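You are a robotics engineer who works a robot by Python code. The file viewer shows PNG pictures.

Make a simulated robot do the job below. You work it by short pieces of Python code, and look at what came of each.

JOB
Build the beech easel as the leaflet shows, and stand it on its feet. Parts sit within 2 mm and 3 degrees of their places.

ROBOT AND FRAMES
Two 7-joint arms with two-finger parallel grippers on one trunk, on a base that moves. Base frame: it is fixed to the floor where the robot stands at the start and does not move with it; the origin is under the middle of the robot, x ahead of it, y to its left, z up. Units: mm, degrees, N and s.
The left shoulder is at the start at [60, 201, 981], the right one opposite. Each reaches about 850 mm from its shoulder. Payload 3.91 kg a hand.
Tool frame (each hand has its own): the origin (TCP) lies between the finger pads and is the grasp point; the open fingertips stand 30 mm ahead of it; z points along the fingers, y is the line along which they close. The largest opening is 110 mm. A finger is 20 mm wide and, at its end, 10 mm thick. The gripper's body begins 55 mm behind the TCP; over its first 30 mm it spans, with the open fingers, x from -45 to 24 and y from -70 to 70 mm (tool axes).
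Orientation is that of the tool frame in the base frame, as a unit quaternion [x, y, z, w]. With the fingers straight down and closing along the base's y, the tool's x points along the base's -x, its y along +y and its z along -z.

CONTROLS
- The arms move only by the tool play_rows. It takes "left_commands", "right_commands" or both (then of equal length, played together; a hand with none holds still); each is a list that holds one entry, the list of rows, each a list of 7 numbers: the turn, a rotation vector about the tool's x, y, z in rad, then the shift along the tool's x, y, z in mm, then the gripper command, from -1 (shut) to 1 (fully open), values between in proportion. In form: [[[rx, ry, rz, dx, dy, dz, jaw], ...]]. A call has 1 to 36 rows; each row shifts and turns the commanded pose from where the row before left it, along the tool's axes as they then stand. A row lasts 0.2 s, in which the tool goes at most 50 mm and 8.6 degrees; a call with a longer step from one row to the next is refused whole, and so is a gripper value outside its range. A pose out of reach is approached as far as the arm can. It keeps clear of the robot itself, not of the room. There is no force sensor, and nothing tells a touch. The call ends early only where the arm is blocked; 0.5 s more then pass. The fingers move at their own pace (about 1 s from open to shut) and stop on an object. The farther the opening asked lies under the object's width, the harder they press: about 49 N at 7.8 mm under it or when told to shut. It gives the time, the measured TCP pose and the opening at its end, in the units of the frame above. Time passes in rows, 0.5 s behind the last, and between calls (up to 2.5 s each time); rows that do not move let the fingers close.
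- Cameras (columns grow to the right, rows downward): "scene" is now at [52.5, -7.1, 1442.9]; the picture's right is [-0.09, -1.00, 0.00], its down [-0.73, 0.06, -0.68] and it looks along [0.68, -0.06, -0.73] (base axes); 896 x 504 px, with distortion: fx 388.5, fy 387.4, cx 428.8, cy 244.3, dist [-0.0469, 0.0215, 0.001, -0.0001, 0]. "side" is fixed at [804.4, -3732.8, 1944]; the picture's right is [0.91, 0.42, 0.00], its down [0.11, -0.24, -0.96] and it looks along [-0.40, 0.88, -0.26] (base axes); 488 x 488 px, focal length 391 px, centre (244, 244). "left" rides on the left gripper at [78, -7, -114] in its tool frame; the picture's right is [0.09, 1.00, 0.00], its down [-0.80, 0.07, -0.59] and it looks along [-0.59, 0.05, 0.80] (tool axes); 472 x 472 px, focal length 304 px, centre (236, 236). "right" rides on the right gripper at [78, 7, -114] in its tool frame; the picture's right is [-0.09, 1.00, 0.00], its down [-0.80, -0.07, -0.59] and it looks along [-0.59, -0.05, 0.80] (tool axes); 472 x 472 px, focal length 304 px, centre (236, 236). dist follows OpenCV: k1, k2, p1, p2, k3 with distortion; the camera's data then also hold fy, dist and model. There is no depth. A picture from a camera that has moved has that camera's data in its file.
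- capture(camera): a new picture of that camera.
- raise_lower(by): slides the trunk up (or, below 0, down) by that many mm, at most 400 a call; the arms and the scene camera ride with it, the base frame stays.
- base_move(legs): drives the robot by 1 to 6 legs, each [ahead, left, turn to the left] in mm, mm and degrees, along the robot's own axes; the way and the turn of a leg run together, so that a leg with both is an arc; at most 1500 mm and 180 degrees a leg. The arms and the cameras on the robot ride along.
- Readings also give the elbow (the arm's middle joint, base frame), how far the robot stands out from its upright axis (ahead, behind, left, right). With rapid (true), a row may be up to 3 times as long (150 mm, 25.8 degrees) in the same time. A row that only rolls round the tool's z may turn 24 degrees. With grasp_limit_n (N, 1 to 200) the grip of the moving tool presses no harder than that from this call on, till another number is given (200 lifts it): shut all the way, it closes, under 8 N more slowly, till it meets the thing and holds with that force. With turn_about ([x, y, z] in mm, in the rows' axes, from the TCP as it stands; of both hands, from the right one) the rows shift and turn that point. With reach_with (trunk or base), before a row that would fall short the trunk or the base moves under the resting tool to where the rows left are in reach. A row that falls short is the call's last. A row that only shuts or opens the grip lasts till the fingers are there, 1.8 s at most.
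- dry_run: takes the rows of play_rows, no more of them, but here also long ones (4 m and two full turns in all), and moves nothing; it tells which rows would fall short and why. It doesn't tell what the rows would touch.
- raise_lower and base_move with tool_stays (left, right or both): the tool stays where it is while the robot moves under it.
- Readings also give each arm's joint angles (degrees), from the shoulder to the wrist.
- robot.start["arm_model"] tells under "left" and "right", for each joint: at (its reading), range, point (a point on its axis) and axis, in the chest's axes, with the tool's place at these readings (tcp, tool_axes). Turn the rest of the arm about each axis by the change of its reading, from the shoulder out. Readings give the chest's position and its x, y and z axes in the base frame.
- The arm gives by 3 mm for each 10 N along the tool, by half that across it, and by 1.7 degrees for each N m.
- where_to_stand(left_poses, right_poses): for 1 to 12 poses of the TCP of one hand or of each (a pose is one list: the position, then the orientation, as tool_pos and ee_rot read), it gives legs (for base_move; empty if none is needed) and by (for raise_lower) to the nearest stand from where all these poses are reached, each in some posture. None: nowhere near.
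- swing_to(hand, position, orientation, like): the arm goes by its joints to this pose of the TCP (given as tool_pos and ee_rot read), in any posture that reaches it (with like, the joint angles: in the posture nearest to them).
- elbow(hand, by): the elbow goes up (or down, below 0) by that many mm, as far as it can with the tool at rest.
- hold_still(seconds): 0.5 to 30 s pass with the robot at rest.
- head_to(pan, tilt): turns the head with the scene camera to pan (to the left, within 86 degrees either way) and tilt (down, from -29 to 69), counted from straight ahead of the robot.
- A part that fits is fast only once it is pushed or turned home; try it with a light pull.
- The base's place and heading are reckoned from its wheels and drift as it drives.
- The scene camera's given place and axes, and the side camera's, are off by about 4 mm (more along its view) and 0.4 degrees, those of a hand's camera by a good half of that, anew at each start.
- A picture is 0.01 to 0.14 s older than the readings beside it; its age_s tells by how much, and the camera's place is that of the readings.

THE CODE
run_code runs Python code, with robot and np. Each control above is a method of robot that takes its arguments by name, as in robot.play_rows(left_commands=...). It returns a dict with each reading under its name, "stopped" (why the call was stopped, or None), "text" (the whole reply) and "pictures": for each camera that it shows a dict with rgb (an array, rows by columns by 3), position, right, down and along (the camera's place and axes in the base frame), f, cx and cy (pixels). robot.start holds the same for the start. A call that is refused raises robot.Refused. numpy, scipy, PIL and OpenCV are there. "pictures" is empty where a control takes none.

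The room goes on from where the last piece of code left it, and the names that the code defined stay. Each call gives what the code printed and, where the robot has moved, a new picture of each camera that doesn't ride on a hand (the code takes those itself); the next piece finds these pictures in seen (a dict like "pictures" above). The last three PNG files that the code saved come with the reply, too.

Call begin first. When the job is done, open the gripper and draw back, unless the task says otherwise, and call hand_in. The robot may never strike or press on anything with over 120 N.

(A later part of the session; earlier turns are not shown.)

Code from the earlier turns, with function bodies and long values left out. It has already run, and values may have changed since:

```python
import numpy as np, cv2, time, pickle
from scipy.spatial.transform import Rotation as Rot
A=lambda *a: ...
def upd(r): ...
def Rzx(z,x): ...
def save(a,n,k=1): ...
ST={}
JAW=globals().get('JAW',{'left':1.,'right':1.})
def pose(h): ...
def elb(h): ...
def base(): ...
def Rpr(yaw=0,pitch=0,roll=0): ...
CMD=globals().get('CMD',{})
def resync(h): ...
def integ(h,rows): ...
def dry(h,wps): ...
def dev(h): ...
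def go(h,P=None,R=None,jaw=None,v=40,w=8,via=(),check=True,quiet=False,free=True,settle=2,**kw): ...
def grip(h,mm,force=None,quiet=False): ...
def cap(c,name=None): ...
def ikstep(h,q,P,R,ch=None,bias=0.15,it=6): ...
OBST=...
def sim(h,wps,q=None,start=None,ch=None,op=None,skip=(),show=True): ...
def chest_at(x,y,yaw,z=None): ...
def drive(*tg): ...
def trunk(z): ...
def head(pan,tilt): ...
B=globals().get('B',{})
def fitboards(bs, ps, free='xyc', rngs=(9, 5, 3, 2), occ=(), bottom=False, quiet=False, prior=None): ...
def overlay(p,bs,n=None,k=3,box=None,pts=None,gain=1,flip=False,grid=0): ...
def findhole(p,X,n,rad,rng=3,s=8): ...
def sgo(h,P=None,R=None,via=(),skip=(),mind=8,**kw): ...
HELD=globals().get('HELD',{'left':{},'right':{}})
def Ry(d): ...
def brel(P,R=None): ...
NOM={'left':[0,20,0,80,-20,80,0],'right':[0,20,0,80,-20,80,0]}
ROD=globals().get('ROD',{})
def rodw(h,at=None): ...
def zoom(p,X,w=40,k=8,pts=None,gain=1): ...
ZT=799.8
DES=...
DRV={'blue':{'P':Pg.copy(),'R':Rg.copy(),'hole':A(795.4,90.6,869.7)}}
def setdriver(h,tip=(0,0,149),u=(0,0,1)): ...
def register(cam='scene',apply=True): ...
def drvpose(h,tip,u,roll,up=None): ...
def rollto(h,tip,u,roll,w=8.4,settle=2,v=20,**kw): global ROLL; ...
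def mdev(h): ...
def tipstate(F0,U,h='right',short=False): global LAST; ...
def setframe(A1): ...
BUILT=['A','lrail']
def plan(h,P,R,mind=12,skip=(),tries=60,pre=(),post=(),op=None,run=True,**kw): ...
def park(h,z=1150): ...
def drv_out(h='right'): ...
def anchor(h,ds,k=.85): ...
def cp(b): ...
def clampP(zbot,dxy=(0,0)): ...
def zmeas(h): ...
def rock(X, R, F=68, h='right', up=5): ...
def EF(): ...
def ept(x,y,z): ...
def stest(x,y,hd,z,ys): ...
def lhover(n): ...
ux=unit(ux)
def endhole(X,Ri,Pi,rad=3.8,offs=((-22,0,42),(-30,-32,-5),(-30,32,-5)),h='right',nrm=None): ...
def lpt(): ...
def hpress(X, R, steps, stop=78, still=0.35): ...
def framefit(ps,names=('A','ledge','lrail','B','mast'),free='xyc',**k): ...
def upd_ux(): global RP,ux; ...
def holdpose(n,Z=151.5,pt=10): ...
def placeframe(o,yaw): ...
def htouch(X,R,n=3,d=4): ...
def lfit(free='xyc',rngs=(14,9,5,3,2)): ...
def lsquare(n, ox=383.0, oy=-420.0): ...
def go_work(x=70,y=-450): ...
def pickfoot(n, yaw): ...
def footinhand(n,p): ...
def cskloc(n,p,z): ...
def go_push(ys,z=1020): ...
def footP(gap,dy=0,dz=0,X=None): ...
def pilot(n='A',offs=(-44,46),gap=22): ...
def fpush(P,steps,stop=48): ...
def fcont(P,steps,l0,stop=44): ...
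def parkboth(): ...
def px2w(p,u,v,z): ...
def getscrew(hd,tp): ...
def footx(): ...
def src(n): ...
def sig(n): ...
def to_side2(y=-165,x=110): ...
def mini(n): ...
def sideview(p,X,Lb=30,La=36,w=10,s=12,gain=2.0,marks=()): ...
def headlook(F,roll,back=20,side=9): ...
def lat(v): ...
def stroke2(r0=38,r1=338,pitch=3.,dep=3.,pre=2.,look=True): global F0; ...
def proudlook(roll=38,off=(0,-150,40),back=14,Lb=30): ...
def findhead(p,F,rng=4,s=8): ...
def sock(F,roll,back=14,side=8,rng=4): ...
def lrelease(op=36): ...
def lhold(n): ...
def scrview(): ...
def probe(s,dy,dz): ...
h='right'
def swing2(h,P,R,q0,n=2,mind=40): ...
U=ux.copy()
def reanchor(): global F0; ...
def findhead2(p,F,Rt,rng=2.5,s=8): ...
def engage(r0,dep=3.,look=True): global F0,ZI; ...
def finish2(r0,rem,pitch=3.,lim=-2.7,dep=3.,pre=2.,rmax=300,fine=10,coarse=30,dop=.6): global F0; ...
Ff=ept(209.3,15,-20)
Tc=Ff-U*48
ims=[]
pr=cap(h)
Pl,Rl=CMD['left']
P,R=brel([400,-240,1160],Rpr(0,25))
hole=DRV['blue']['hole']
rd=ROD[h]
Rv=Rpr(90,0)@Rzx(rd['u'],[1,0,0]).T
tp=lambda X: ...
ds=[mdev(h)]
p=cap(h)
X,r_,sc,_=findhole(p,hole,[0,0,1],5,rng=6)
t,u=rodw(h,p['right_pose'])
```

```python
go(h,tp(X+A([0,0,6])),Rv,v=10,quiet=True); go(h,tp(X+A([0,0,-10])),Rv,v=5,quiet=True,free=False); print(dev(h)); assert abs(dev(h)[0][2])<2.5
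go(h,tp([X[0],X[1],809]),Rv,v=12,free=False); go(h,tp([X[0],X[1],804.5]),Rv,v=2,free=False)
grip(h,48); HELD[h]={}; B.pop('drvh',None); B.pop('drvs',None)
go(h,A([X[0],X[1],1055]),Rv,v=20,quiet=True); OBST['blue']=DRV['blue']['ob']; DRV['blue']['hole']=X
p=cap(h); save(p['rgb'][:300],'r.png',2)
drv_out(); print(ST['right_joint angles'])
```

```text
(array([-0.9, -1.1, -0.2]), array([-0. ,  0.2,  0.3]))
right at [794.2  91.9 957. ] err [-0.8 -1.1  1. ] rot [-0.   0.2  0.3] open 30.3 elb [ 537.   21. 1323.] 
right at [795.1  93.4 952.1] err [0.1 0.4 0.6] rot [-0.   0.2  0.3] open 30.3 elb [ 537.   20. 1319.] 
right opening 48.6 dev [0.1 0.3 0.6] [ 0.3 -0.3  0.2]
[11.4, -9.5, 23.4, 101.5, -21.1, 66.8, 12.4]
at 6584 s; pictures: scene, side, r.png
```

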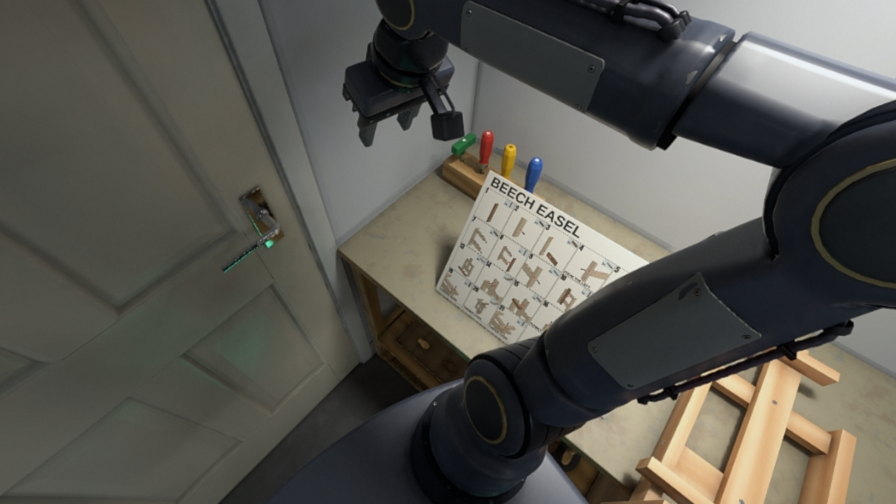

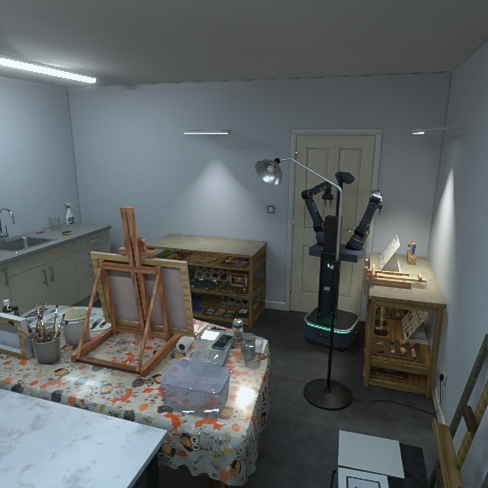

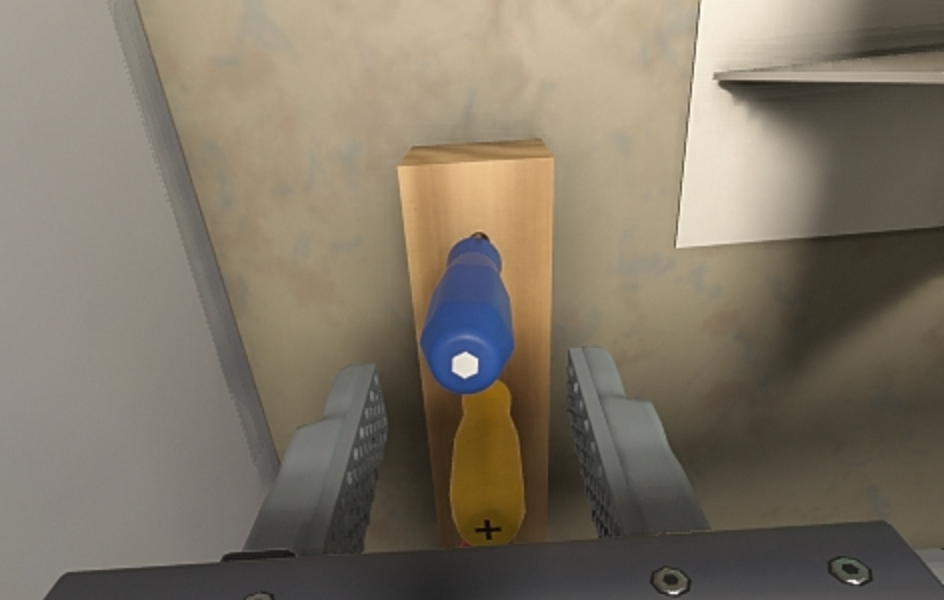

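```python
m=0; cm=np.zeros(3)
for k in BUILT:
    d=DES[k]; v=np.prod(d['d']); m+=v; cm+=v*d['c']
    ext=np.abs(d['R'])@d['d']/2; print(k,(d['c']-ext).round(1),(d['c']+ext).round(1))
cm/=m; print('CoM',cm,'mass',m*0.72e-6); print(EF()); mini('sim'); mini('mkrows'); mini('play'); mini('go'); mini('dry')
```

```text
A [-20. -28.   0.] [  0.   28.  339.4]
lrail [ 0.  -9.7 80. ] [199.3   9.7 139.4]
urail [  0.   -9.7 289.8] [199.3   9.7 329.2]
B [199.3 -28.    0. ] [219.3  28.  339.4]
mast [ 73.6 -28.2  79.6] [125.6 -10.2 460.2]
ledge [-50.3 -73.   39.6] [249.6 -28.   59.6]
clamp [ 39.7 -60.2 399.6] [159.6 -28.2 419.6]
f1 [ -30.  -118.8  -20. ] [ 10.  118.8   0. ]
f2 [ 189.3 -118.8  -20. ] [229.3 118.8   0. ]
CoM [ 99.65  -10.721 152.117] mass 1.6029884482749814
(array([ 389.558, -415.166,  827.6  ]), array([[-0.001,  0.   ,  1.   ],
       [-1.   ,  0.   , -0.001],
       [-0.   , -1.   ,  0.   ]]))
sim: q <pop_jump_> A ST h _joint angles + [] call1 <jump_forw> q =>('q', 'start'); <to_bool> <pop_jump_> ; CMD h [] <unpack_se> =>('P', 'R'); op <pop_jump_> ST h _opening + [] <jump_forw> op =>op; <build_map> =>worst; 0 =>emax; <build_lis> =>qs; wps <get_iter> <extended_> <for_iter> <unpack_se> =>('P1', 'R1'); A P1 call1 =>P1; Rot .from_matrix R .T R1 @ call1 .as_rotvec call0 =>r; int max 1 np .linalg .norm ('P1', 'P') - call1 40 / np .degrees np .linalg .norm r call1 call1 12 / call3 0.999 + call1 =>n; range 1 n 1 + call2 <get_iter> <for_iter> =>i; ('P', 'P1') P - i * n / + =>Pi; R Rot .from_rotvec r i * n / call1 .as_matrix call0 @ =>Ri; ikstep ('h', 'q') Pi Ri ch call5 <unpack_se> =>q; =>e; =>pts; max emax e call2 =>emax; clearance h Pi Ri pts ('op', 'skip') call6 .items call0 <get_iter> <for_iter> <unpack_se> =>k; =>v; min worst .get k (1000000000.0, '') call2 v call2 worst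 k =>None; <jump_back> <end_for> ; <jump_back> <end_for> ; ('P1', 'R1') =>('R', 'P'); qs .append q .round call0 call1 ; <extended_> <jump_back> <end_for> ; worst .items call0 <get_iter> k v <swap> <build_map> <swap> <get_iter> <for_iter> <unpack_se> =>k; =>v; v 0 [] 60 bool(<) <pop_jump_> <jump_back> k round float v 0 [] call1 call1 v 1 [] <build_tup> <map_add> <jump_back> <end_for> ; =>near; =>k; =>v; show <to_bool> <pop_jump_> print h ikerr %.1f emax % q qs -1 [] elb pts 3 [] .round call0 near call7 ; ('q', 'emax') near <build_tup> <return_va> <swap> ; <swap> =>v; =>k; <reraise> 

mkrows: <build_lis> =>('rows', 'P0'); .copy call0 =>('P', 'R0'); .copy call0 =>R; wps <get_iter> <extended_> <for_iter> <unpack_se> =>('P1', 'R1'); A P1 call1 =>P1; Rot .from_matrix R .T R1 @ call1 .as_rotvec call0 =>r; max nmin int np .ceil max np .linalg .norm ('P1', 'P') - call1 v / np .degrees np .linalg .norm r call1 call1 w / call2 1e-06 - call1 call1 call2 =>n; ('P1', 'P') - n / =>dP; Rot .from_rotvec ('r', 'n') / call1 .as_matrix call0 =>dR; range n call1 <get_iter> <for_iter> =>i; rows .append <build_lis> map float ('r', 'n') / call2 <list_exte> map float R .T dP @ call2 <list_exte> float jaw call1 <list_appe> call1 ; ('R', 'dR') @ =>('R', 'P'); dP + =>P; <jump_back> <end_for> ; <extended_> <jump_back> <end_for> ; rows <return_va> 

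play: range 0 len rows call1 36 call3 <get_iter> <for_iter> =>i; upd robot .play_rows () <build_map> h _commands + ('rows', 'i') i 36 + <binary_sl> <build_lis> <build_map> <dict_merg> kw <dict_merg> call1 call1 =>r; integ ('h', 'rows') ('i', 'i') 36 + <binary_sl> call2 ; r stopped [] <to_bool> <pop_jump_> <jump_back> print STOPPED r stopped [] call2 ; upd robot .hold_still 0.5 ('seconds',) call1 call1 ; resync h call1 ; ; r <return_va> <end_for> ; r <return_va> 

go: CMD h [] <unpack_se> =>('P0', 'R0'); P <pop_jump_> P0 <jump_forw> A P call1 =>('P', 'R'); <pop_jump_> R0 <jump_forw> R =>R; jaw <pop_jump_> jawv jaw call1 JAW h =>None; via <get_iter> a b <swap> <build_lis> <swap> <get_iter> <for_iter> <unpack_se> =>('a', 'b'); A a call1 b <pop_jump_> R <jump_forw> b <build_tup> <list_appe> <jump_back> <end_for> ; <swap> =>b; =>a; ('P', 'R') <build_tup> <build_lis> + =>wps; check <to_bool> <pop_jump_> np .linalg .norm ('P', 'P0') - call1 15 bool(>) <pop_jump_> len via call1 <to_bool> <pop_jump_> np .linalg .norm rv ('R', 'R0') .T @ call1 call1 3 bool(>) <pop_jump_> dry h wps call2 =>d; every row is in reach d text [] <contains_> <pop_jump_> RuntimeError d text [] call1 <raise_var> play h mkrows ('P0', 'R0') wps JAW h [] ('v', 'w') call6 0 0 0 0 0 0 JAW h [] <build_lis> <build_lis> settle * + <build_tup> <build_map> kw <dict_merg> call1 =>r; pose h call1 <unpack_se> =>P1; =>R1; free <to_bool> <pop_jump_> r stopped [] <to_bool> <pop_jump_> kupd h call1 <jump_forw> True =>ok; quiet <to_bool> <pop_jump_> ok <to_bool> <pop_jump_> print h at P1 .round 1 call1 err P1 P - .round 1 call1 rot rv R1 R .T @ call1 .round 1 call1 open ST h _opening + [] elb elb h call1 ok <to_bool> <pop_jump_>  <jump_forw> DEVIATES call12 ; r stopped [] <to_bool> <pop_jump_> RuntimeError stopped:  str r stopped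 [] call1 + call1 <raise_var> r <return_va> <swap> ; <swap> =>b; =>a; <reraise> 

dry: CMD h [] <unpack_se> =>('P', 'R'); mkrows ('P', 'R') wps JAW h [] 4000 170 ('v', 'w') call6 =>rows; robot .dry_run () <build_map> h _commands + rows <build_lis> <build_map> <dict_merg> call1 <return_va>
at 6584 s; pictures: none, as the robot has not moved
```

```python
def traj(pt0,xf,yf=None,Zg=157,zl=1032,yaw=0):
    G0=ept(99.65,-12,Zg); yf=G0[1] if yf is None else yf
    H={'left':(ept(-10,-12,Zg),Rpr(yaw,pt0)),'right':(ept(209.3,-12,Zg),Rpr(yaw,pt0))}
    keys=[(G0,0),(G0+A([0,0,60]),0),(G0+A([0,0,125]),0)]
    for th in (10,20,30,45,60,75,90):
        t=th/90; z=min(zl,G0[2]+125+th*2.6)
        keys.append((A([G0[0]+(xf-G0[0])*t,G0[1]+(yf-G0[1])*t,z]),th))
    keys.append((A([xf,yf,ZT+20+Zg]),90))
    return {hh:[(G+Ry(-th)@(H[hh][0]-G0),Ry(-th)@H[hh][1]) for G,th in keys] for hh in H},keys
print((Ry(-90)@A([1.,0,0])).round(2))
LIM=A([[-129,129],[-84,118],[-147,147],[2,152],[-164,164],[-115,115],[-172,172]])
for bx in (-60,0,60):
  for tz in (1132,1040):
    for pt0 in (-10,5):
        tr,keys=traj(pt0,600); ch=chest_at(bx,-515,0,tz); s=''
        hh='right'; q=A(NOM[hh],float); em=0; mg=999; qs=[]
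        q,e,_=ikstep(hh,q,tr[hh][0][0],tr[hh][0][1],ch,it=60)
        for P,R in tr[hh]:
            q,e,pts=ikstep(hh,q,P,R,ch,it=20); em=max(em,e); mg=min(mg,(q-LIM[:,0]).min(),(LIM[:,1]-q).min()); qs.append(q.round(0))
        print(bx,tz,pt0,'err %.1f margin %.0f'%(em,mg),qs[0],qs[6],qs[-1])
```

```text
[0. 0. 1.]
Traceback (most recent call last):
  File "code551", line 16, in <module>
    hh='right'; q=A(NOM[hh],float); em=0; mg=999; qs=[]
                  ~^^^^^^^^^^^^^^^
ValueError: setting an array element with a sequence. The requested array has an inhomogeneous shape after 1 dimensions. The detected shape was (2,) + inhomogeneous part.
at 6584 s; pictures: none, as the robot has not moved
```

```python
print(NOM)
for bx in (-60,0,60):
  for tz in (1132,1040):
    for pt0 in (-10,5):
        tr,keys=traj(pt0,600); ch=chest_at(bx,-515,0,tz); s=''
        hh='right'; q=np.array(NOM[hh],float); em=0; mg=999; qs=[]
        q,e,_=ikstep(hh,q,tr[hh][0][0],tr[hh][0][1],ch,it=60)
        for P,R in tr[hh]:
            q,e,pts=ikstep(hh,q,P,R,ch,it=20); em=max(em,e); mg=min(mg,(q-LIM[:,0]).min(),(LIM[:,1]-q).min()); qs.append(q.round(0))
        print(bx,tz,pt0,'err %.1f margin %.0f'%(em,mg),qs[0],qs[6],qs[-1])
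```

```text
{'left': [0, 20, 0, 80, -20, 80, 0], 'right': [0, 20, 0, 80, -20, 80, 0]}
-60 1132 -10 err 0.0 margin 36 [ -6.  79.  -1.  46. -20.  68.  17.] [-22.  45. -13.  87. -44.  23.  46.] [-17.  65. -14.  98.  14. -60. -13.]
-60 1132 5 err 0.0 margin 35 [ -7.  71.  -1.  66. -28.  44.  26.] [-47.  57. -51.  98. -44.  -8.  67.] [ -9.  72.  -6.  94.   6. -80. -15.]
-60 1040 -10 err 0.0 margin 25 [ -9.  69.  -0.  49. -18.  75.  17.] [-22.  38.  -7.  82. -38.  37.  37.] [-31.  54. -28. 102.  17. -48.  -6.]
-60 1040 5 err 0.0 margin 43 [-10.  60.  -1.  68. -25.  52.  24.] [-33.  37. -23.  94. -65.  16.  69.] [-18.  58. -13. 101.  11. -72. -13.]
0 1132 -10 err 0.0 margin 39 [ -6.  70.  -1.  68. -22.  57.  22.] [-29.  39. -18. 101. -54.  18.  60.] [-18.  62. -12. 110.  14. -70. -12.]
0 1132 5 err 0.0 margin 25 [ -8.  64.  -2.  83. -34.  35.  35.] [-58.  57. -59. 111. -34. -15.  61.] [-10.  70.  -6. 106.   6. -90. -15.]
0 1040 -10 err 0.0 margin 2 [-10.  60.  -1.  70. -19.  65.  22.] [-26.  29.  -9.  95. -44.  34.  45.] [ -12.   46.    0.  114. -162.   62.  153.]
0 1040 5 err 31.5 margin 0 [-11.  53.  -1.  85. -29.  44.  31.] [-39.  29. -25. 107. -83.  17.  89.] [ -18.   55.   -9.  113. -164.   81.  165.]
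60 1132 -10 err 18.8 margin 0 [ -7.  64.  -1.  85. -24.  47.  28.] [-38.  34. -25. 114. -67.  15.  77.] [ -11.   60.   -2.  122. -164.   82.  162.]
60 1132 5 err 23.9 margin 0 [-10.  59.  -3.  97. -42.  27.  46.] [ -28.   34.  -12.  123. -132.   30.  138.] [ -18.   71.  -12.  117. -164.  100.  172.]
60 1040 -10 err 0.0 margin 4 [-11.  52.  -1.  87. -20.  57.  26.] [-31.  22. -10. 108. -50.  33.  55.] [ -14.   43.    2.  126. -160.   70.  155.]
60 1040 5 err 22.2 margin 0 [-13.  47.  -2. 100. -33.  38.  38.] [-40.  21. -20. 118. -94.  24. 100.] [ -18.   53.   -7.  125. -164.   91.  165.]
at 6584 s; pictures: none, as the robot has not moved
```

```python
drive((-40,-175,75)); drive((-90,-300,0)); drive((-55,-510,0)); head(0,48); park('right'); park('left'); register(); print(base())
ps=cap('scene'); r=fitboards([cp(B[k]) for k in BUILT],[ps],free='xyc'); setframe(r[0]); upd_ux(); overlay(ps,r,'o.png',k=3); print(EF()[0],ux)
```

```text
base (array([ -43. , -174.9]), np.float64(74.95), 1131.4)
base (array([ -91.3, -299.1]), np.float64(1.55), 1130.1)
base (array([ -56.4, -511.4]), np.float64(-0.35), 1131.3)
right home None [-6.1, -11.2, 8.1, 113.6, -21.2, 73.3, 18.0]
left home None [-10.9, -10.5, 4.5, 113.2, -22.0, 73.4, 18.8]
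register n 125 shift [-3.11 11.02 -1.32] med res 0.22
register n 106 shift [ 0.11 -0.34  0.03] med res 0.16
(array([ -59.4, -500.7]), np.float64(-1.63), 1131.5)
fit xyc [-1.31  1.37 -0.2 ] n 681 inl 0.9 c [ 558.3 -403.9  827.6] d [339.4  56.   20. ] ax [ 1.    -0.004  0.   ]
[ 388.217 -413.191  827.6  ] [ 1.    -0.004  0.   ]
at 6600 s; pictures: scene, side
```

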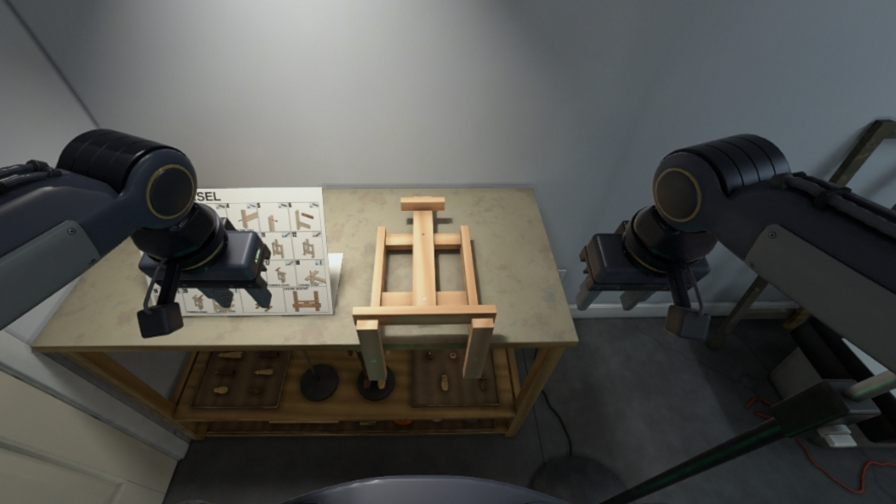

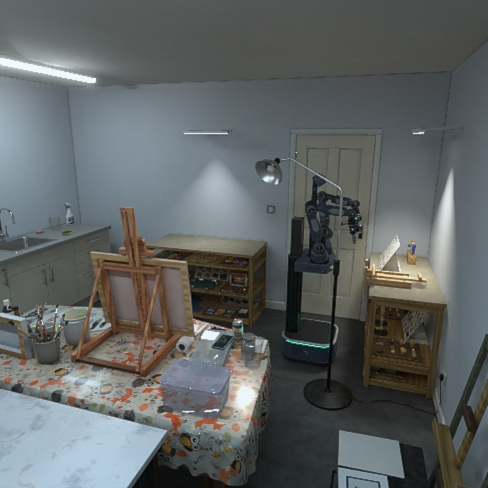

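```python
yw=np.degrees(np.arctan2(ux[1],ux[0]))
tr,keys=traj(-10,600,-548,yaw=yw)
for hh in ('left','right'):
    grip(hh,40,quiet=True)
    _=plan(hh,*tr[hh][2],op=40,mind=25); anchor(hh,[mdev(hh)],.7); print(ST[hh+'_joint angles'],ST[hh+'_elbow'])
for hh in ('left','right'):
    o=sim(hh,tr[hh][3:-1],show=False); print(hh,o[0].round(0),round(o[1],1),o[2])
    print(dry(hh,tr[hh][3:])['text'][:400])
```

```text
plan left try 0 {}
[-7.9, 64.5, 3.6, 52.9, -21.4, 77.7, 20.0] [336.0, -239.3, 1283.2]
plan right try 0 {}
[-8.3, 65.3, 4.1, 51.2, -22.0, 78.6, 18.6] [408.0, -652.6, 1278.4]
left [-59.  89. -70. 100.  15. -37.  48.] 0.0 {'leaflet': (47, 'hand'), 'f1': (50, 'hand'), 'ledge': (54, 'hand'), 'ohand': (38, 'hand'), 'oarm': (12, 'upper')}
every row is in reach
right [-42.  70. -53. 102.   7. -50.  27.] 0.0 {'f2': (51, 'hand'), 'ledge': (54, 'hand')}
every row is in reach
at 6608 s; pictures: scene, side
```

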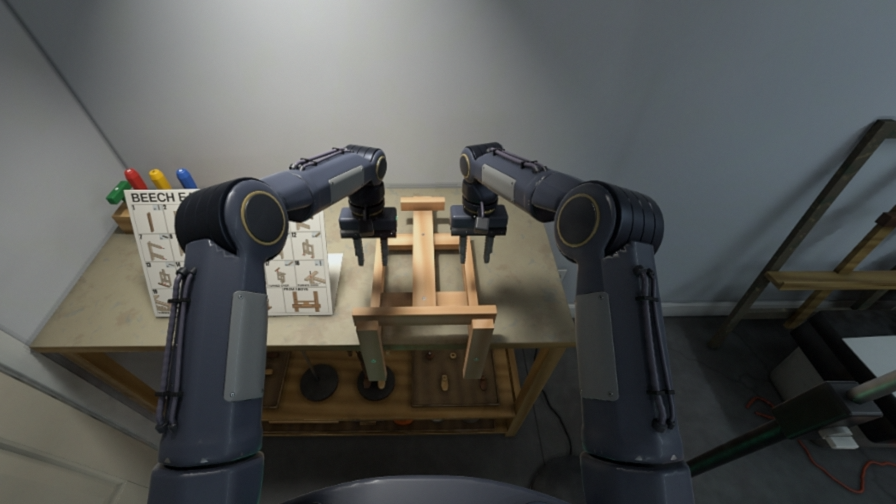

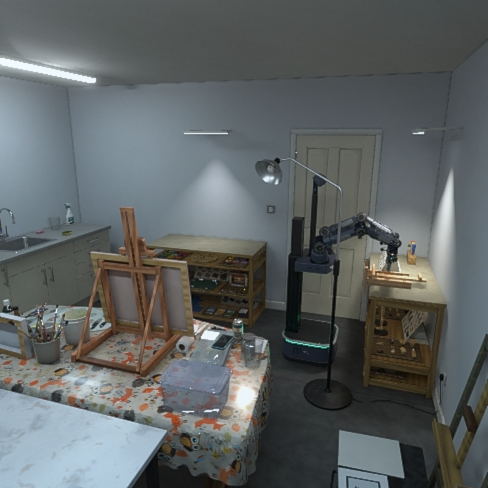

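```python
def play2(tl,trr,v=12,w=2.5,settle=2):
    seg={}; n=1
    for hh,(P1,R1) in (('left',tl),('right',trr)):
        P0,R0=CMD[hh]; r=Rot.from_matrix(R0.T@R1).as_rotvec(); seg[hh]=(P0.copy(),R0.copy(),A(P1),r)
        n=max(n,int(np.ceil(max(np.linalg.norm(P1-P0)/v,np.degrees(np.linalg.norm(r))/w)-1e-6)))
    rows={}
    for hh,(P0,R,P1,r) in seg.items():
        dP=(P1-P0)/n; dR=Rot.from_rotvec(r/n).as_matrix(); rs=[]
        for i in range(n): rs.append([*map(float,r/n),*map(float,R.T@dP),float(JAW[hh])]); R=R@dR
        rows[hh]=rs+[[0,0,0,0,0,0,float(JAW[hh])]]*settle
    assert len(rows['left'])<=36
    r=upd(robot.play_rows(left_commands=[rows['left']],right_commands=[rows['right']]))
    for hh in rows: integ(hh,rows[hh])
    if r['stopped'] or 'out of reach' in r['text'] or 'short' in r['text']:
        print('STOPPED',r['stopped'],r['text'][:600]); upd(robot.hold_still(seconds=.5)); resync('left'); resync('right'); raise RuntimeError('stopped')
    return r
def st2(tag=''):
    dl,dr=dev('left'),dev('right')
    print(tag,'L',*dl,'R',*dr,ST['left_opening'],ST['right_opening'],A(ST['left_joint angles']).round().astype(int),A(ST['right_joint angles']).round().astype(int),elb('left'),elb('right'))
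for i in range(3,len(keys)-1):
    play2(tr['left'][i],tr['right'][i]); st2(str(keys[i][1]))
    if elb('right')[1]<-930 or np.linalg.norm(elb('right')-elb('left'))<200: print('halt'); break
```

```text
10 L [ 2.1  0.6 -0.4] [-0.1 -0.1  0.1] R [-0.1  0.2 -0.8] [-0.   0.3 -0. ] 40.0 40.2 [-10  57   3  62 -24  67  24] [ -9  58   3  61 -24  67  21] [ 286. -292. 1319.] [ 279. -728. 1314.]
20 L [ 0.2  0.6 -0.3] [-0.3 -0.2  0. ] R [ 0.5 -0.9  0.6] [ 0.3  0.2 -0.1] 40.0 40.2 [-13  51   1  70 -27  56  28] [-11  51   2  70 -27  56  24] [ 264. -287. 1350.] [ 255. -736. 1347.]
30 L [ 2.2 -0.1 -2.4] [-0.4  0.  -0. ] R [ 0.1 -0.1 -0.9] [ 0.4  0.2 -0. ] 40.0 40.2 [-16  47  -2  78 -32  44  33] [-13  46  -1  78 -32  44  28] [ 245. -291. 1372.] [ 236. -741. 1370.]
45 L [ 1.4  0.3 -1. ] [-0.5  0.2  0.1] R [ 0.5 -0.  -0.9] [0.  0.3 0. ] 40.0 40.2 [-26  46 -15  88 -43  23  49] [-20  44 -13  89 -42  22  42] [ 223. -323. 1391.] [ 215. -722. 1389.]
60 L [ 2.7 -0.4 -0.7] [-0.1  0.2  0.3] R [-1.  -0.8  0.1] [0.2 0.3 0.4] 40.0 40.2 [-49  59 -51  95 -48  -5  75] [-42  54 -48  97 -46  -9  62] [ 194. -451. 1372.] [ 203. -604. 1381.]
halt
at 6616 s; pictures: scene, side
```

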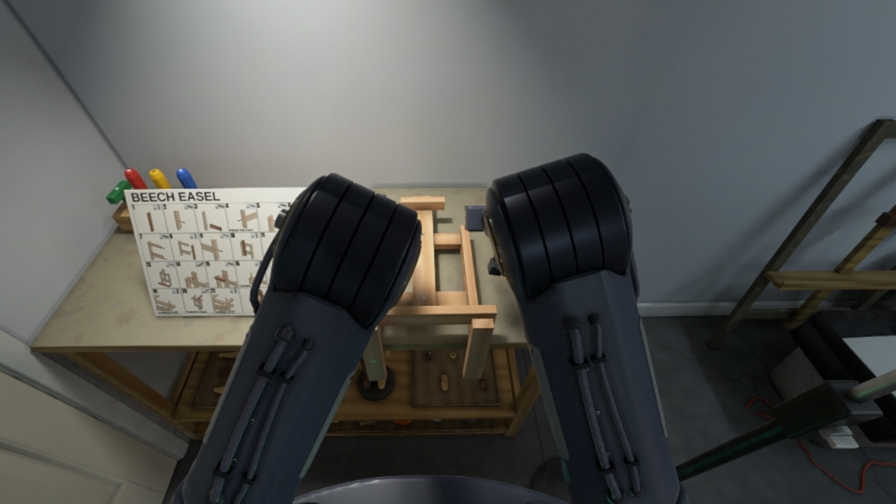

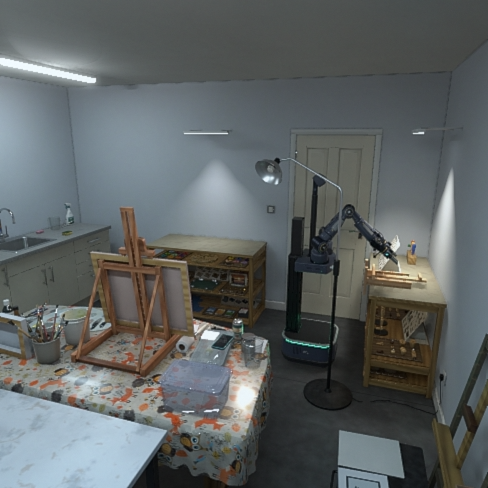

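```python
for i in (6,5,4,3,2):
    play2(tr['left'][i],tr['right'][i],v=20,w=4)
st2('back')
def dense(wps,k=4):
    out=[wps[0]]
    for (P0,R0),(P1,R1) in zip(wps[:-1],wps[1:]):
        r=Rot.from_matrix(R0.T@R1).as_rotvec()
        out+= [(P0+(P1-P0)*j/k,R0@Rot.from_rotvec(r*j/k).as_matrix()) for j in range(1,k+1)]
    return out
res=[]
for bx in (-60,0,60):
  for tz in (1132,1050,970):
    for pt0 in (-35,-25,-10):
      for xf in (600,700):
        for q3 in (0,30):
            t2,_k=traj(pt0,xf,Zg=170); ch=chest_at(bx,_k[0][0][1],0,tz); hh='right'
            W_=dense(t2[hh]); q=A([q3*.7,60,q3,70,-20-q3*.6,60,20.])
            q,e,_=ikstep(hh,q,*W_[0],ch,it=60,bias=0); q0_=q.round(0); em=e; mg=999; ey=999; dq=0; q6=999
            for P,R in W_:
                qn,e,pts=ikstep(hh,q,P,R,ch,bias=0.02); dq=max(dq,np.abs(qn-q).max()); q=qn; em=max(em,e); mg=min(mg,(q-LIM[:,0]).min(),(LIM[:,1]-q).min()); ey=min(ey,_k[0][0][1]-pts[3][1]); q6=min(q6,abs(q[5]))
            if em<1 and mg>12 and ey>150: res.append((round(dq),bx,tz,pt0,xf,q3,round(mg),round(ey),round(q6),q0_.astype(int).tolist(),q.round().astype(int).tolist()))
for r_ in sorted(res)[:30]: print(r_)
print(len(res))
```

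```text
back L [ 1.1  0.3 -0.4] [-0.3 -0.2  0.2] R [-0.5  0.9 -0.6] [0.3 0.1 0. ] 40.0 40.2 [ -6  65   8  53 -25  78  22] [ -6  66   9  51 -26  79  20] [ 311. -290. 1280.] [ 303. -729. 1273.]
(10, 60, 970, -10, 600, 30, 13, 277, 36, [4, 50, 27, 83, -38, 73, 38], [-10, 29, 13, 125, -151, 59, 141])
(11, 60, 1050, -25, 600, 30, 19, 255, 30, [5, 65, 25, 70, -35, 82, 32], [-13, 34, 5, 123, -145, 48, 141])
(12, 60, 970, -10, 600, 0, 12, 234, 29, [-12, 47, 2, 83, -20, 67, 26], [-27, 28, -8, 125, -152, 55, 151])
(13, 60, 970, -25, 600, 0, 12, 222, 27, [-9, 55, 4, 69, -15, 86, 22], [-36, 23, -16, 120, -130, 33, 132])
(14, 60, 1050, -25, 700, 30, 20, 229, 23, [5, 65, 25, 70, -35, 82, 32], [-13, 43, 1, 103, -143, 36, 136])
(16, 60, 1132, -35, 600, 30, 18, 217, 21, [6, 81, 23, 55, -35, 89, 27], [-15, 44, -1, 120, -146, 43, 146])
(18, 60, 1050, -25, 600, 0, 16, 203, 19, [-7, 63, 3, 70, -17, 77, 21], [-29, 35, -14, 123, -148, 43, 153])
(24, 60, 1132, -35, 700, 30, 18, 171, 12, [6, 81, 23, 55, -35, 89, 27], [-15, 51, -6, 99, -140, 29, 138])
(28, 60, 970, -25, 700, 0, 12, 162, 10, [-9, 55, 4, 69, -15, 86, 22], [-34, 36, -24, 100, -130, 21, 133])
9
at 6622 s; pictures: scene, side
```

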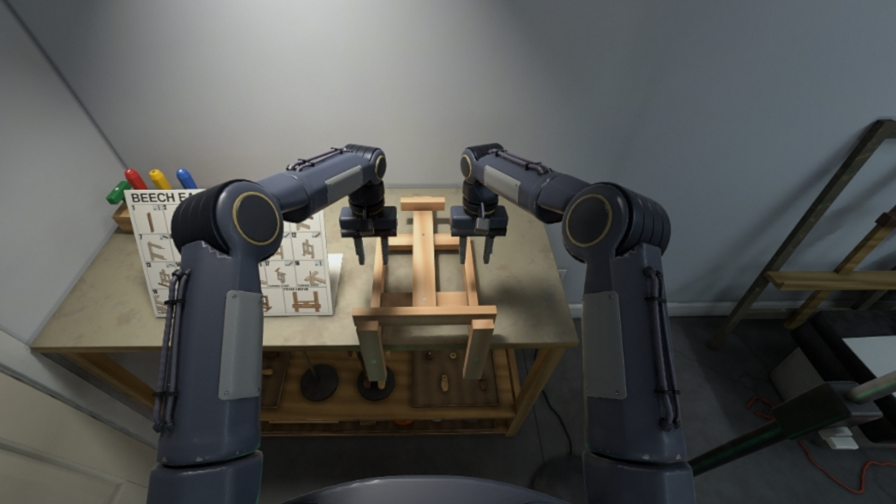

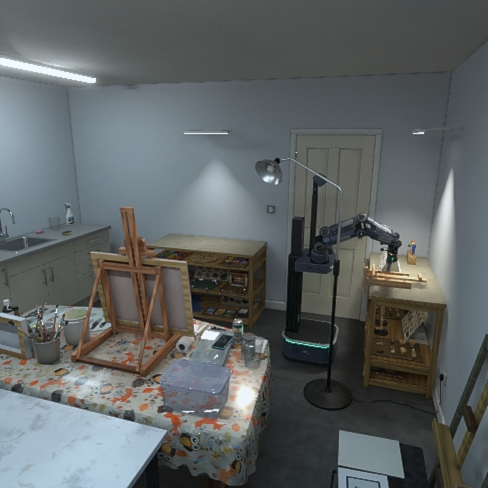

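```python
for hh in ('left','right'): sgo(hh,CMD[hh][0]+A([-110,30 if hh=='left' else -30,150]),Rpr(0,0),quiet=True,mind=25)
drive((65,-490,0)); trunk(1020); head(0,50); register(); print(base())
ps=cap('scene'); r=fitboards([cp(B[k]) for k in BUILT],[ps],free='xyc'); overlay(ps,r,'o.png',k=3)
print(ST['left_joint angles'],ST['right_joint angles'])
```

```text
base (array([  70.1, -491. ]), np.float64(0.17), 1132.7)
register n 229 shift [-0.49 -1.55  0.13] med res 0.22
(array([  69.7, -492.5]), np.float64(0.29), 1022.3)
fit xyc [ 0.31 -0.29  0.14] n 775 inl 0.9 c [ 558.6 -404.2  827.6] d [339.4  56.   20. ] ax [ 1.    -0.002  0.   ]
[-8.6, 30.1, 10.3, 87.0, -25.6, 71.6, 29.1] [-7.0, 30.6, 12.4, 86.0, -26.6, 72.5, 26.5]
at 6633 s; pictures: scene, side
```

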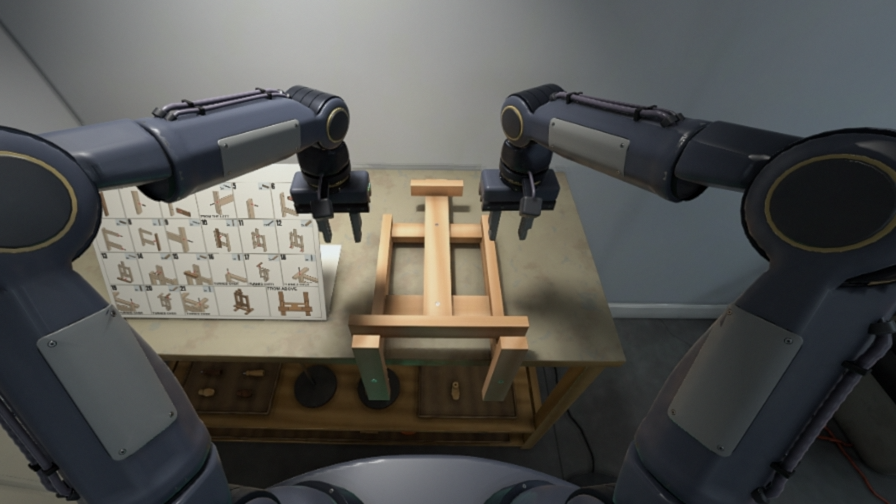

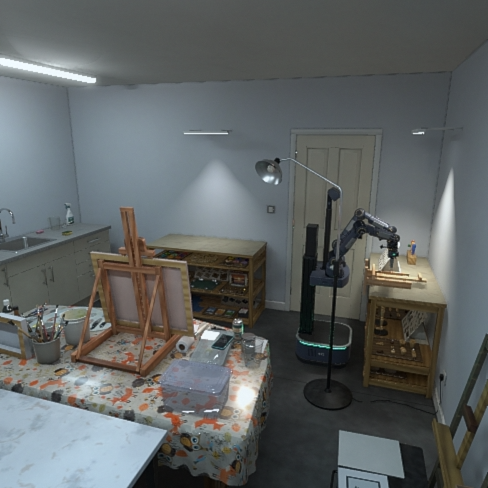

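```python
setframe(r[0]); upd_ux(); yw=np.degrees(np.arctan2(ux[1],ux[0]))
tr,keys=traj(-20,600,-535,Zg=163,zl=1038,yaw=yw)
for hh in ('left','right'):
    sgo(hh,*tr[hh][2],quiet=True,mind=20)
    upd(robot.elbow(hand=hh,by=-35)); upd(robot.hold_still(seconds=.5))
    print(ST[hh+'_joint angles'],elb(hh),dev(hh))
for hh in ('left','right'):
    o=sim(hh,tr[hh][3:-1],show=False); print(hh,o[0].round(0),round(o[1],1),o[2])
    print(dry(hh,tr[hh][3:])['text'][:400])
```

```text
Traceback (most recent call last):
  File "code558", line 4, in <module>
    sgo(hh,*tr[hh][2],quiet=True,mind=20)
    ~~~^^^^^^^^^^^^^^^^^^^^^^^^^^^^^^^^^^
RuntimeError: too near {'leaflet': (11, 'hand')}
at 6633 s; pictures: none, as the robot has not moved
```

```python
print(pose('left')[0]); go('left',CMD['left'][0]+A([-10,-32,5]),CMD['left'][1],v=10,quiet=True)
for hh in ('left','right'):
    print(sim(hh,[tr[hh][2]],show=False)[2])
    sgo(hh,*tr[hh][2],quiet=True,mind=16)
    upd(robot.elbow(hand=hh,by=-35)); upd(robot.hold_still(seconds=.5))
    print(ST[hh+'_joint angles'],elb(hh),dev(hh))
for hh in ('left','right'):
    o=sim(hh,tr[hh][3:-1],show=False); print(hh,o[0].round(0),round(o[1],1),o[2])
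    print(dry(hh,tr[hh][3:])['text'][:400])
register(apply=False)
```

```text
[ 557.426 -349.323 1000.6  ]
{'leaflet': (27, 'hand')}
[0.4, 49.6, 32.8, 72.4, -31.3, 93.3, 38.0] [ 383. -212. 1225.] (array([ 0.3, -0.2,  0.4]), array([-0. ,  0.1, -0.2]))
{}
[6.8, 46.0, 33.8, 75.2, -32.4, 93.1, 34.4] [ 372. -799. 1229.] (array([0.6, 0.5, 0.7]), array([ 0.1, -0.1, -0.1]))
left [ -27.   27.    3.  120. -130.   48.  132.] 0.0 {'leaflet': (39, 'hand'), 'ohand': (52, 'hand')}
every row is in reach
right [  -5.   18.   12.  126. -144.   42.  134.] 0.0 {}
every row is in reach
register n 149 shift [0.17 0.43 0.01] med res 0.15
at 6640 s; pictures: scene, side
```

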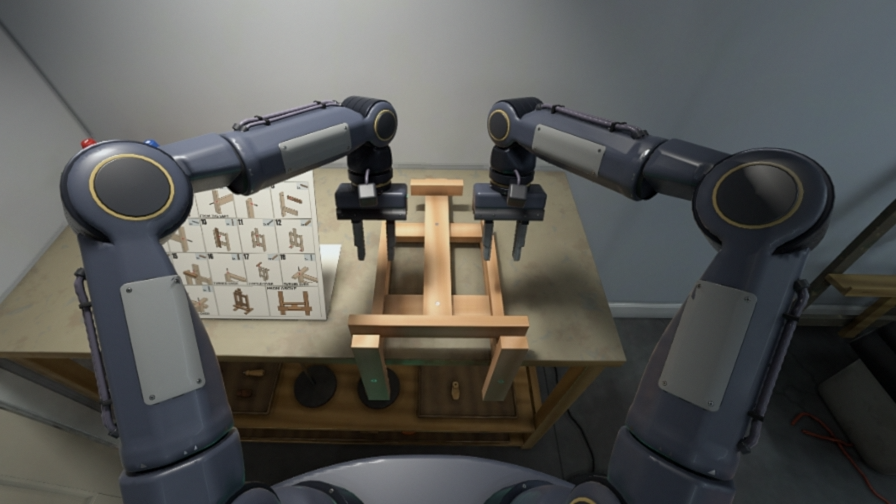

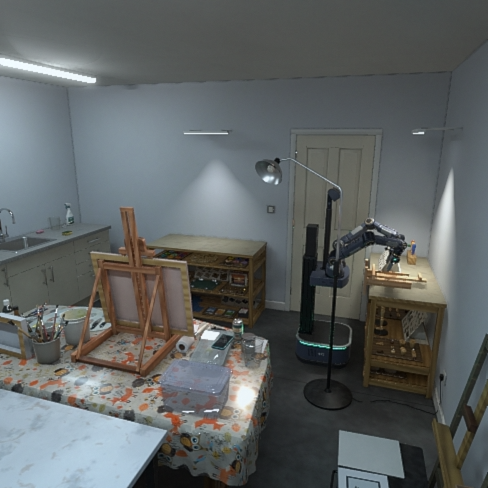

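```python
for i in range(3,len(keys)-1):
    play2(tr['left'][i],tr['right'][i]); st2(str(keys[i][1]))
    if elb('right')[1]<-930 or np.linalg.norm(elb('right')-elb('left'))<240: print('halt'); break
ps=cap('scene'); save(ps['rgb'],'s.png')
for hh in ('left','right'): print(dry(hh,[tr[hh][-1],(tr[hh][-1][0]-tr[hh][-1][1][:,2]*70,tr[hh][-1][1])])['text'][:200])
for j in range(i-1,1,-1): play2(tr['left'][j],tr['right'][j],v=20,w=4)
st2('back')
```

```text
10 L [-0.2 -1.1  0.2] [ 0.2 -0.1  0. ] R [ 1.8 -0.5 -1.3] [-0.1  0.  -0.1] 40.0 40.2 [  0  44  35  77 -35  87  40] [  7  40  34  80 -35  86  36] [ 361. -204. 1251.] [ 343. -804. 1258.]
20 L [-0.7 -1.1  0.9] [-0.   0.3 -0.1] R [-0.1 -0.2 -0.4] [-0.   0.3 -0.4] 40.0 40.2 [ -1  38  35  81 -38  81  42] [  8  34  37  84 -38  80  37] [ 336. -200. 1270.] [ 316. -811. 1280.]
30 L [-0.6 -0.1  0.1] [ 0. -0.  0.] R [-0.2 -0.6 -1.2] [-0.   0.3 -0.3] 40.0 40.2 [ -2  33  35  86 -42  74  46] [  8  28  37  89 -41  73  39] [ 307. -196. 1288.] [ 285. -815. 1292.]
45 L [0.2 1.1 0.9] [-0.1  0.2  0.1] R [1.7 0.2 0.9] [-0.2  0.4 -0. ] 40.0 40.2 [ -3  27  33  96 -53  59  55] [  9  22  36 100 -50  56  46] [ 279. -194. 1305.] [ 252. -816. 1306.]
60 L [ 0.7 -1.1 -0.1] [ 0.1  0.2 -0. ] R [ 0.6 -1.2 -0. ] [-0.1  0.2 -0.2] 40.0 40.2 [ -8  24  28 106 -72  47  73] [  7  17  30 110 -68  40  62] [ 264. -201. 1317.] [ 227. -816. 1320.]
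75 L [-0.4 -0.7 -0.6] [-0.1 -0.   0. ] R [0.1 0.2 0.6] [-0.1  0.5 -0.3] 40.0 40.2 [ -10   24   25  115 -102   44  101] [   4   16   26  119 -104   34   96] [ 263. -205. 1315.] [ 222. -812. 1322.]
90 L [-0.5  0.1  0.3] [ 0.   0.1 -0.1] R [ 1.7 -0.6  0.2] [-0.2  0.4 -0.2] 40.0 40.2 [ -10   29   24  120 -129   55  124] [   9   20   28  126 -140   45  127] [ 287. -215. 1305.] [ 246. -816. 1309.]
every row is in reach
every row is in reach
back L [0.2 0.1 0.4] [-0.3  0.2 -0.1] R [-0.  -0.  -0.1] [-0.5 -0.   0. ] 40.0 40.2 [ -1  49  31  72 -30  93  37] [  4  45  29  75 -30  92  33] [ 381. -213. 1229.] [ 366. -790. 1236.]
at 6661 s; pictures: scene, side, s.png
```

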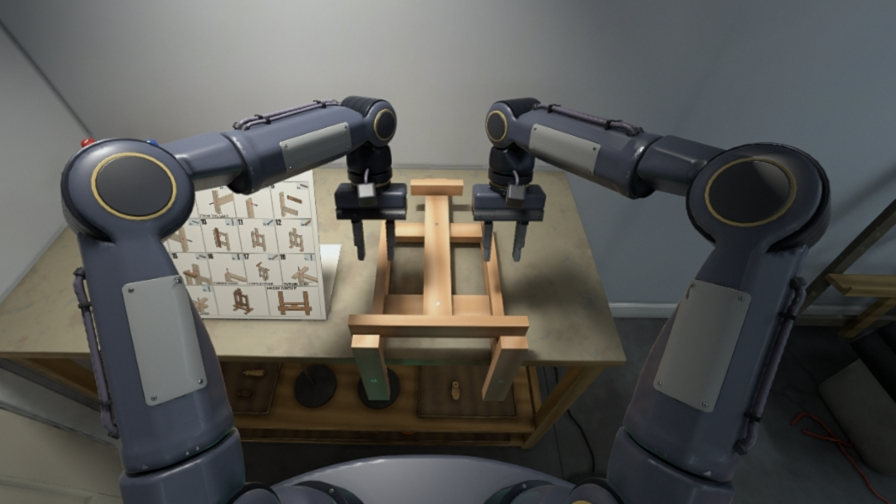

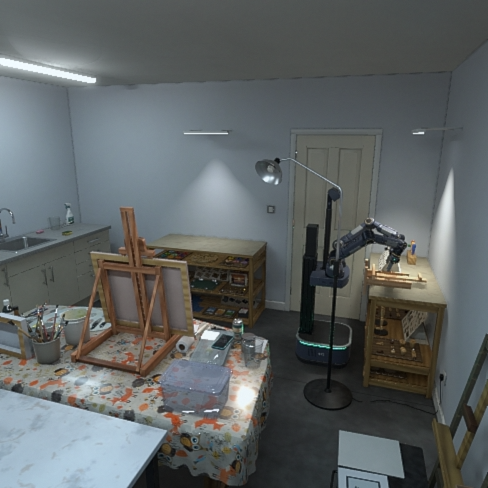

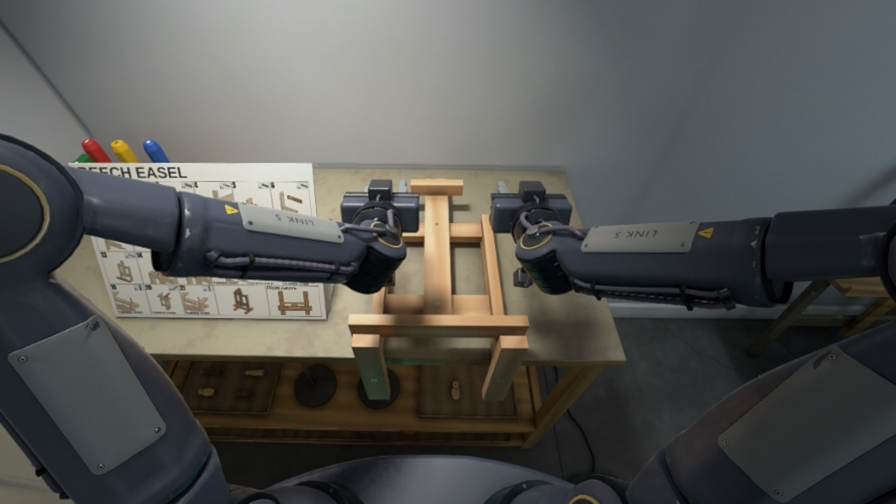

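```python
tr,keys=traj(-20,600,-535,Zg=163,zl=1048,yaw=yw)
off={}
for hh,k,xe in (('left','A',-10),('right','B',209.3)):
    P0,R0=tr[hh][0]
    sgo(hh,P0-R0[:,2]*95,R0,quiet=True,mind=15); ds=[mdev(hh)]; go(hh,P0-R0[:,2]*90,R0,v=5,quiet=True); ds.append(mdev(hh)); anchor(hh,ds)
    p=cap(hh); r=fitboards([cp(B[k_]) for k_ in BUILT],[p],free='xy'); off[hh]=r[0]['c']-B['A']['c']; overlay(p,r,hh[0]+'.png',k=2)
    print(hh,off[hh],sim(hh,[(P0+off[hh],R0)],skip=(k,),show=False)[2])
```

```text
fit xy [0.36 0.8 ] n 99 inl 0.91 c [ 558.9 -403.4  827.6] d [339.4  56.   20. ] ax [ 1.    -0.002  0.   ]
left [0.355 0.803 0.   ] {'leaflet': (34, 'hand'), 'table': (8, 'hand'), 'mast': (25, 'hand'), 'lrail': (5, 'hand')}
fit xy [ 1.35 -0.1 ] n 96 inl 1.0 c [ 559.9 -404.3  827.6] d [339.4  56.   20. ] ax [ 1.    -0.002  0.   ]
right [ 1.354 -0.099  0.   ] {'table': (8, 'hand'), 'mast': (24, 'hand'), 'lrail': (6, 'hand')}
at 6665 s; pictures: scene, side, l.png, r.png
```

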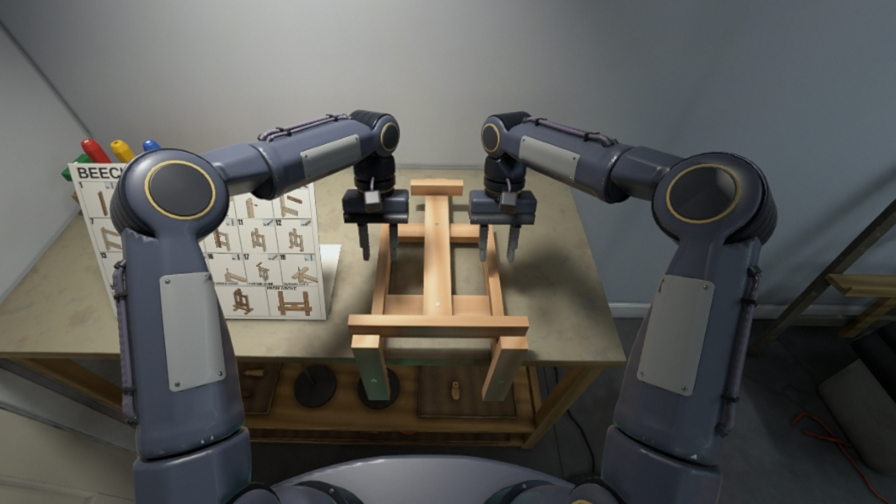

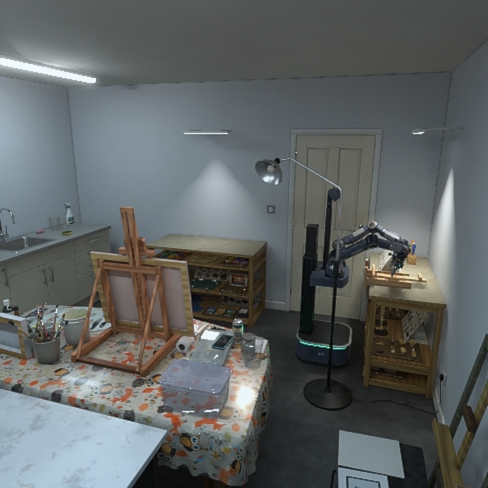

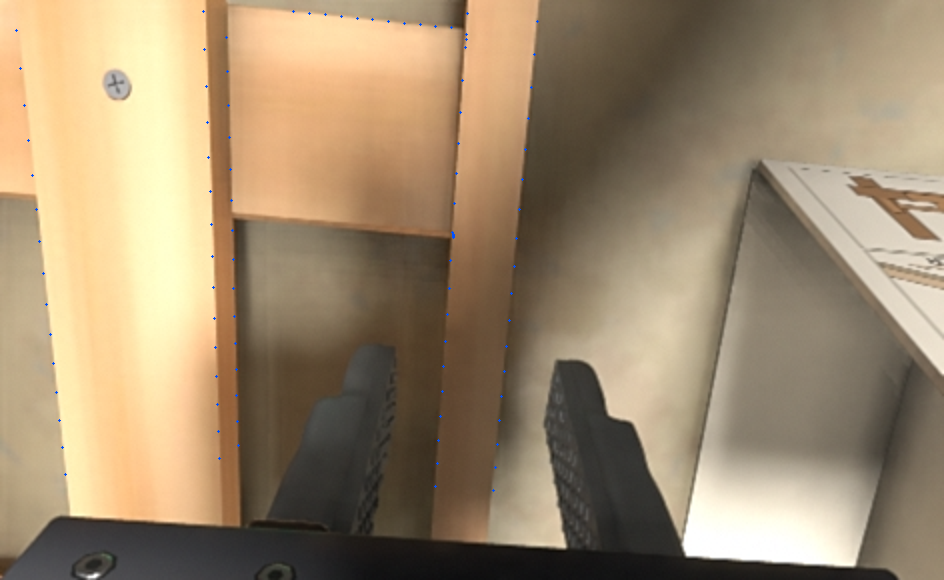

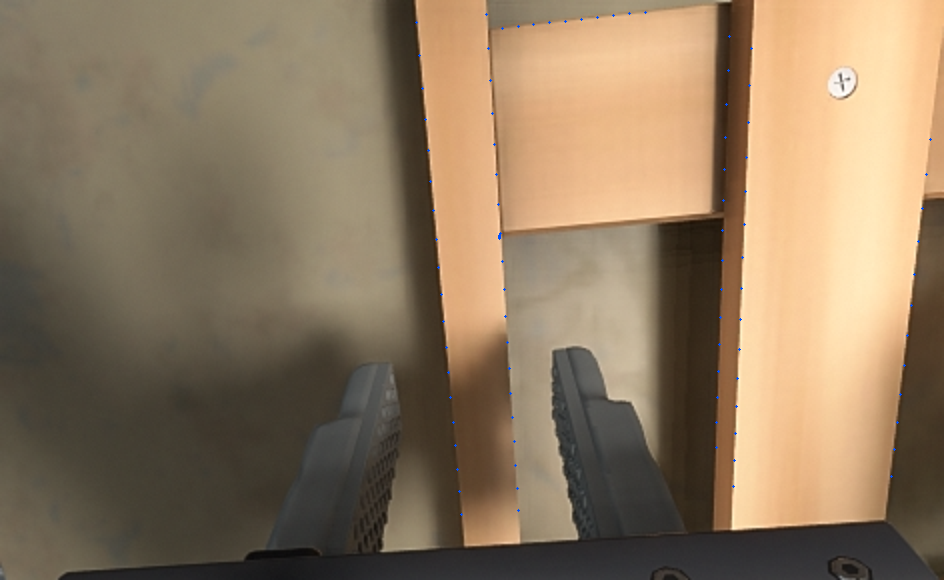

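```python
for hh in ('left','right'):
    tr[hh]=[(P+off[hh],R) for P,R in tr[hh]]
    P0,R0=tr[hh][0]
    go(hh,P0-R0[:,2]*48,R0,v=12,quiet=True); anchor(hh,[mdev(hh)],.5)
    go(hh,P0,R0,v=8)
grip('left',0,force=200); grip('right',0,force=200); st2('grip')
EO=EF(); H0={hh:pose(hh) for hh in ('left','right')}; PG={hh:cap(hh) for hh in ('left','right')}
up=lambda hh,dz:(tr[hh][0][0]+A([0,0,dz]),tr[hh][0][1])
play2(up('left',15),up('right',15),v=3); st2('lift15')
ps=cap('scene'); r=fitboards([cp(B[k]) for k in BUILT],[ps],free='xyzabc',rngs=(14,9,5,3,2)); overlay(ps,r,'o.png',k=3)
```

```text
left at [ 553.5 -402.7  838.6] err [ 1.5  0.6 -1. ] rot [ 0.3 -0.4 -0. ] open 40.0 elb [ 414. -217. 1181.] 
right at [ 551.7 -622.9  840.6] err [-0.9  0.7  1. ] rot [ 0.   0.  -0.1] open 40.2 elb [ 406. -797. 1185.] 
left opening 19.6 dev [-0.  -0.3  0.5] [-0.4 -0.2  0.1]
right opening 19.5 dev [-0.6  0.9  1.3] [0.3 0.2 0. ]
grip L [-0.  -0.3  0.4] [-0.5 -0.2  0. ] R [-0.6  0.9  1.3] [0.3 0.2 0. ] 19.6 19.5 [  3  59  26  78 -35  77  38] [  8  56  27  80 -36  77  34] [ 412. -218. 1179.] [ 406. -797. 1185.]
lift15 L [ 0.2 -0.5 -3.2] [-0.3 -0.2  0.2] R [ 1.1  1.7 -2.5] [ 0.5 -0.1  0.2] 19.6 19.5 [  2  58  27  78 -35  78  38] [  8  55  27  80 -36  78  34] [ 409. -216. 1187.] [ 401. -794. 1191.]
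fit xyzabc [ 0.4   0.76 11.2   0.31 -0.38  0.13] n 606 inl 0.95 c [ 559.  -403.4  838.8] d [339.4  56.   20. ] ax [1.    0.001 0.007]
at 6676 s; pictures: scene, side
```

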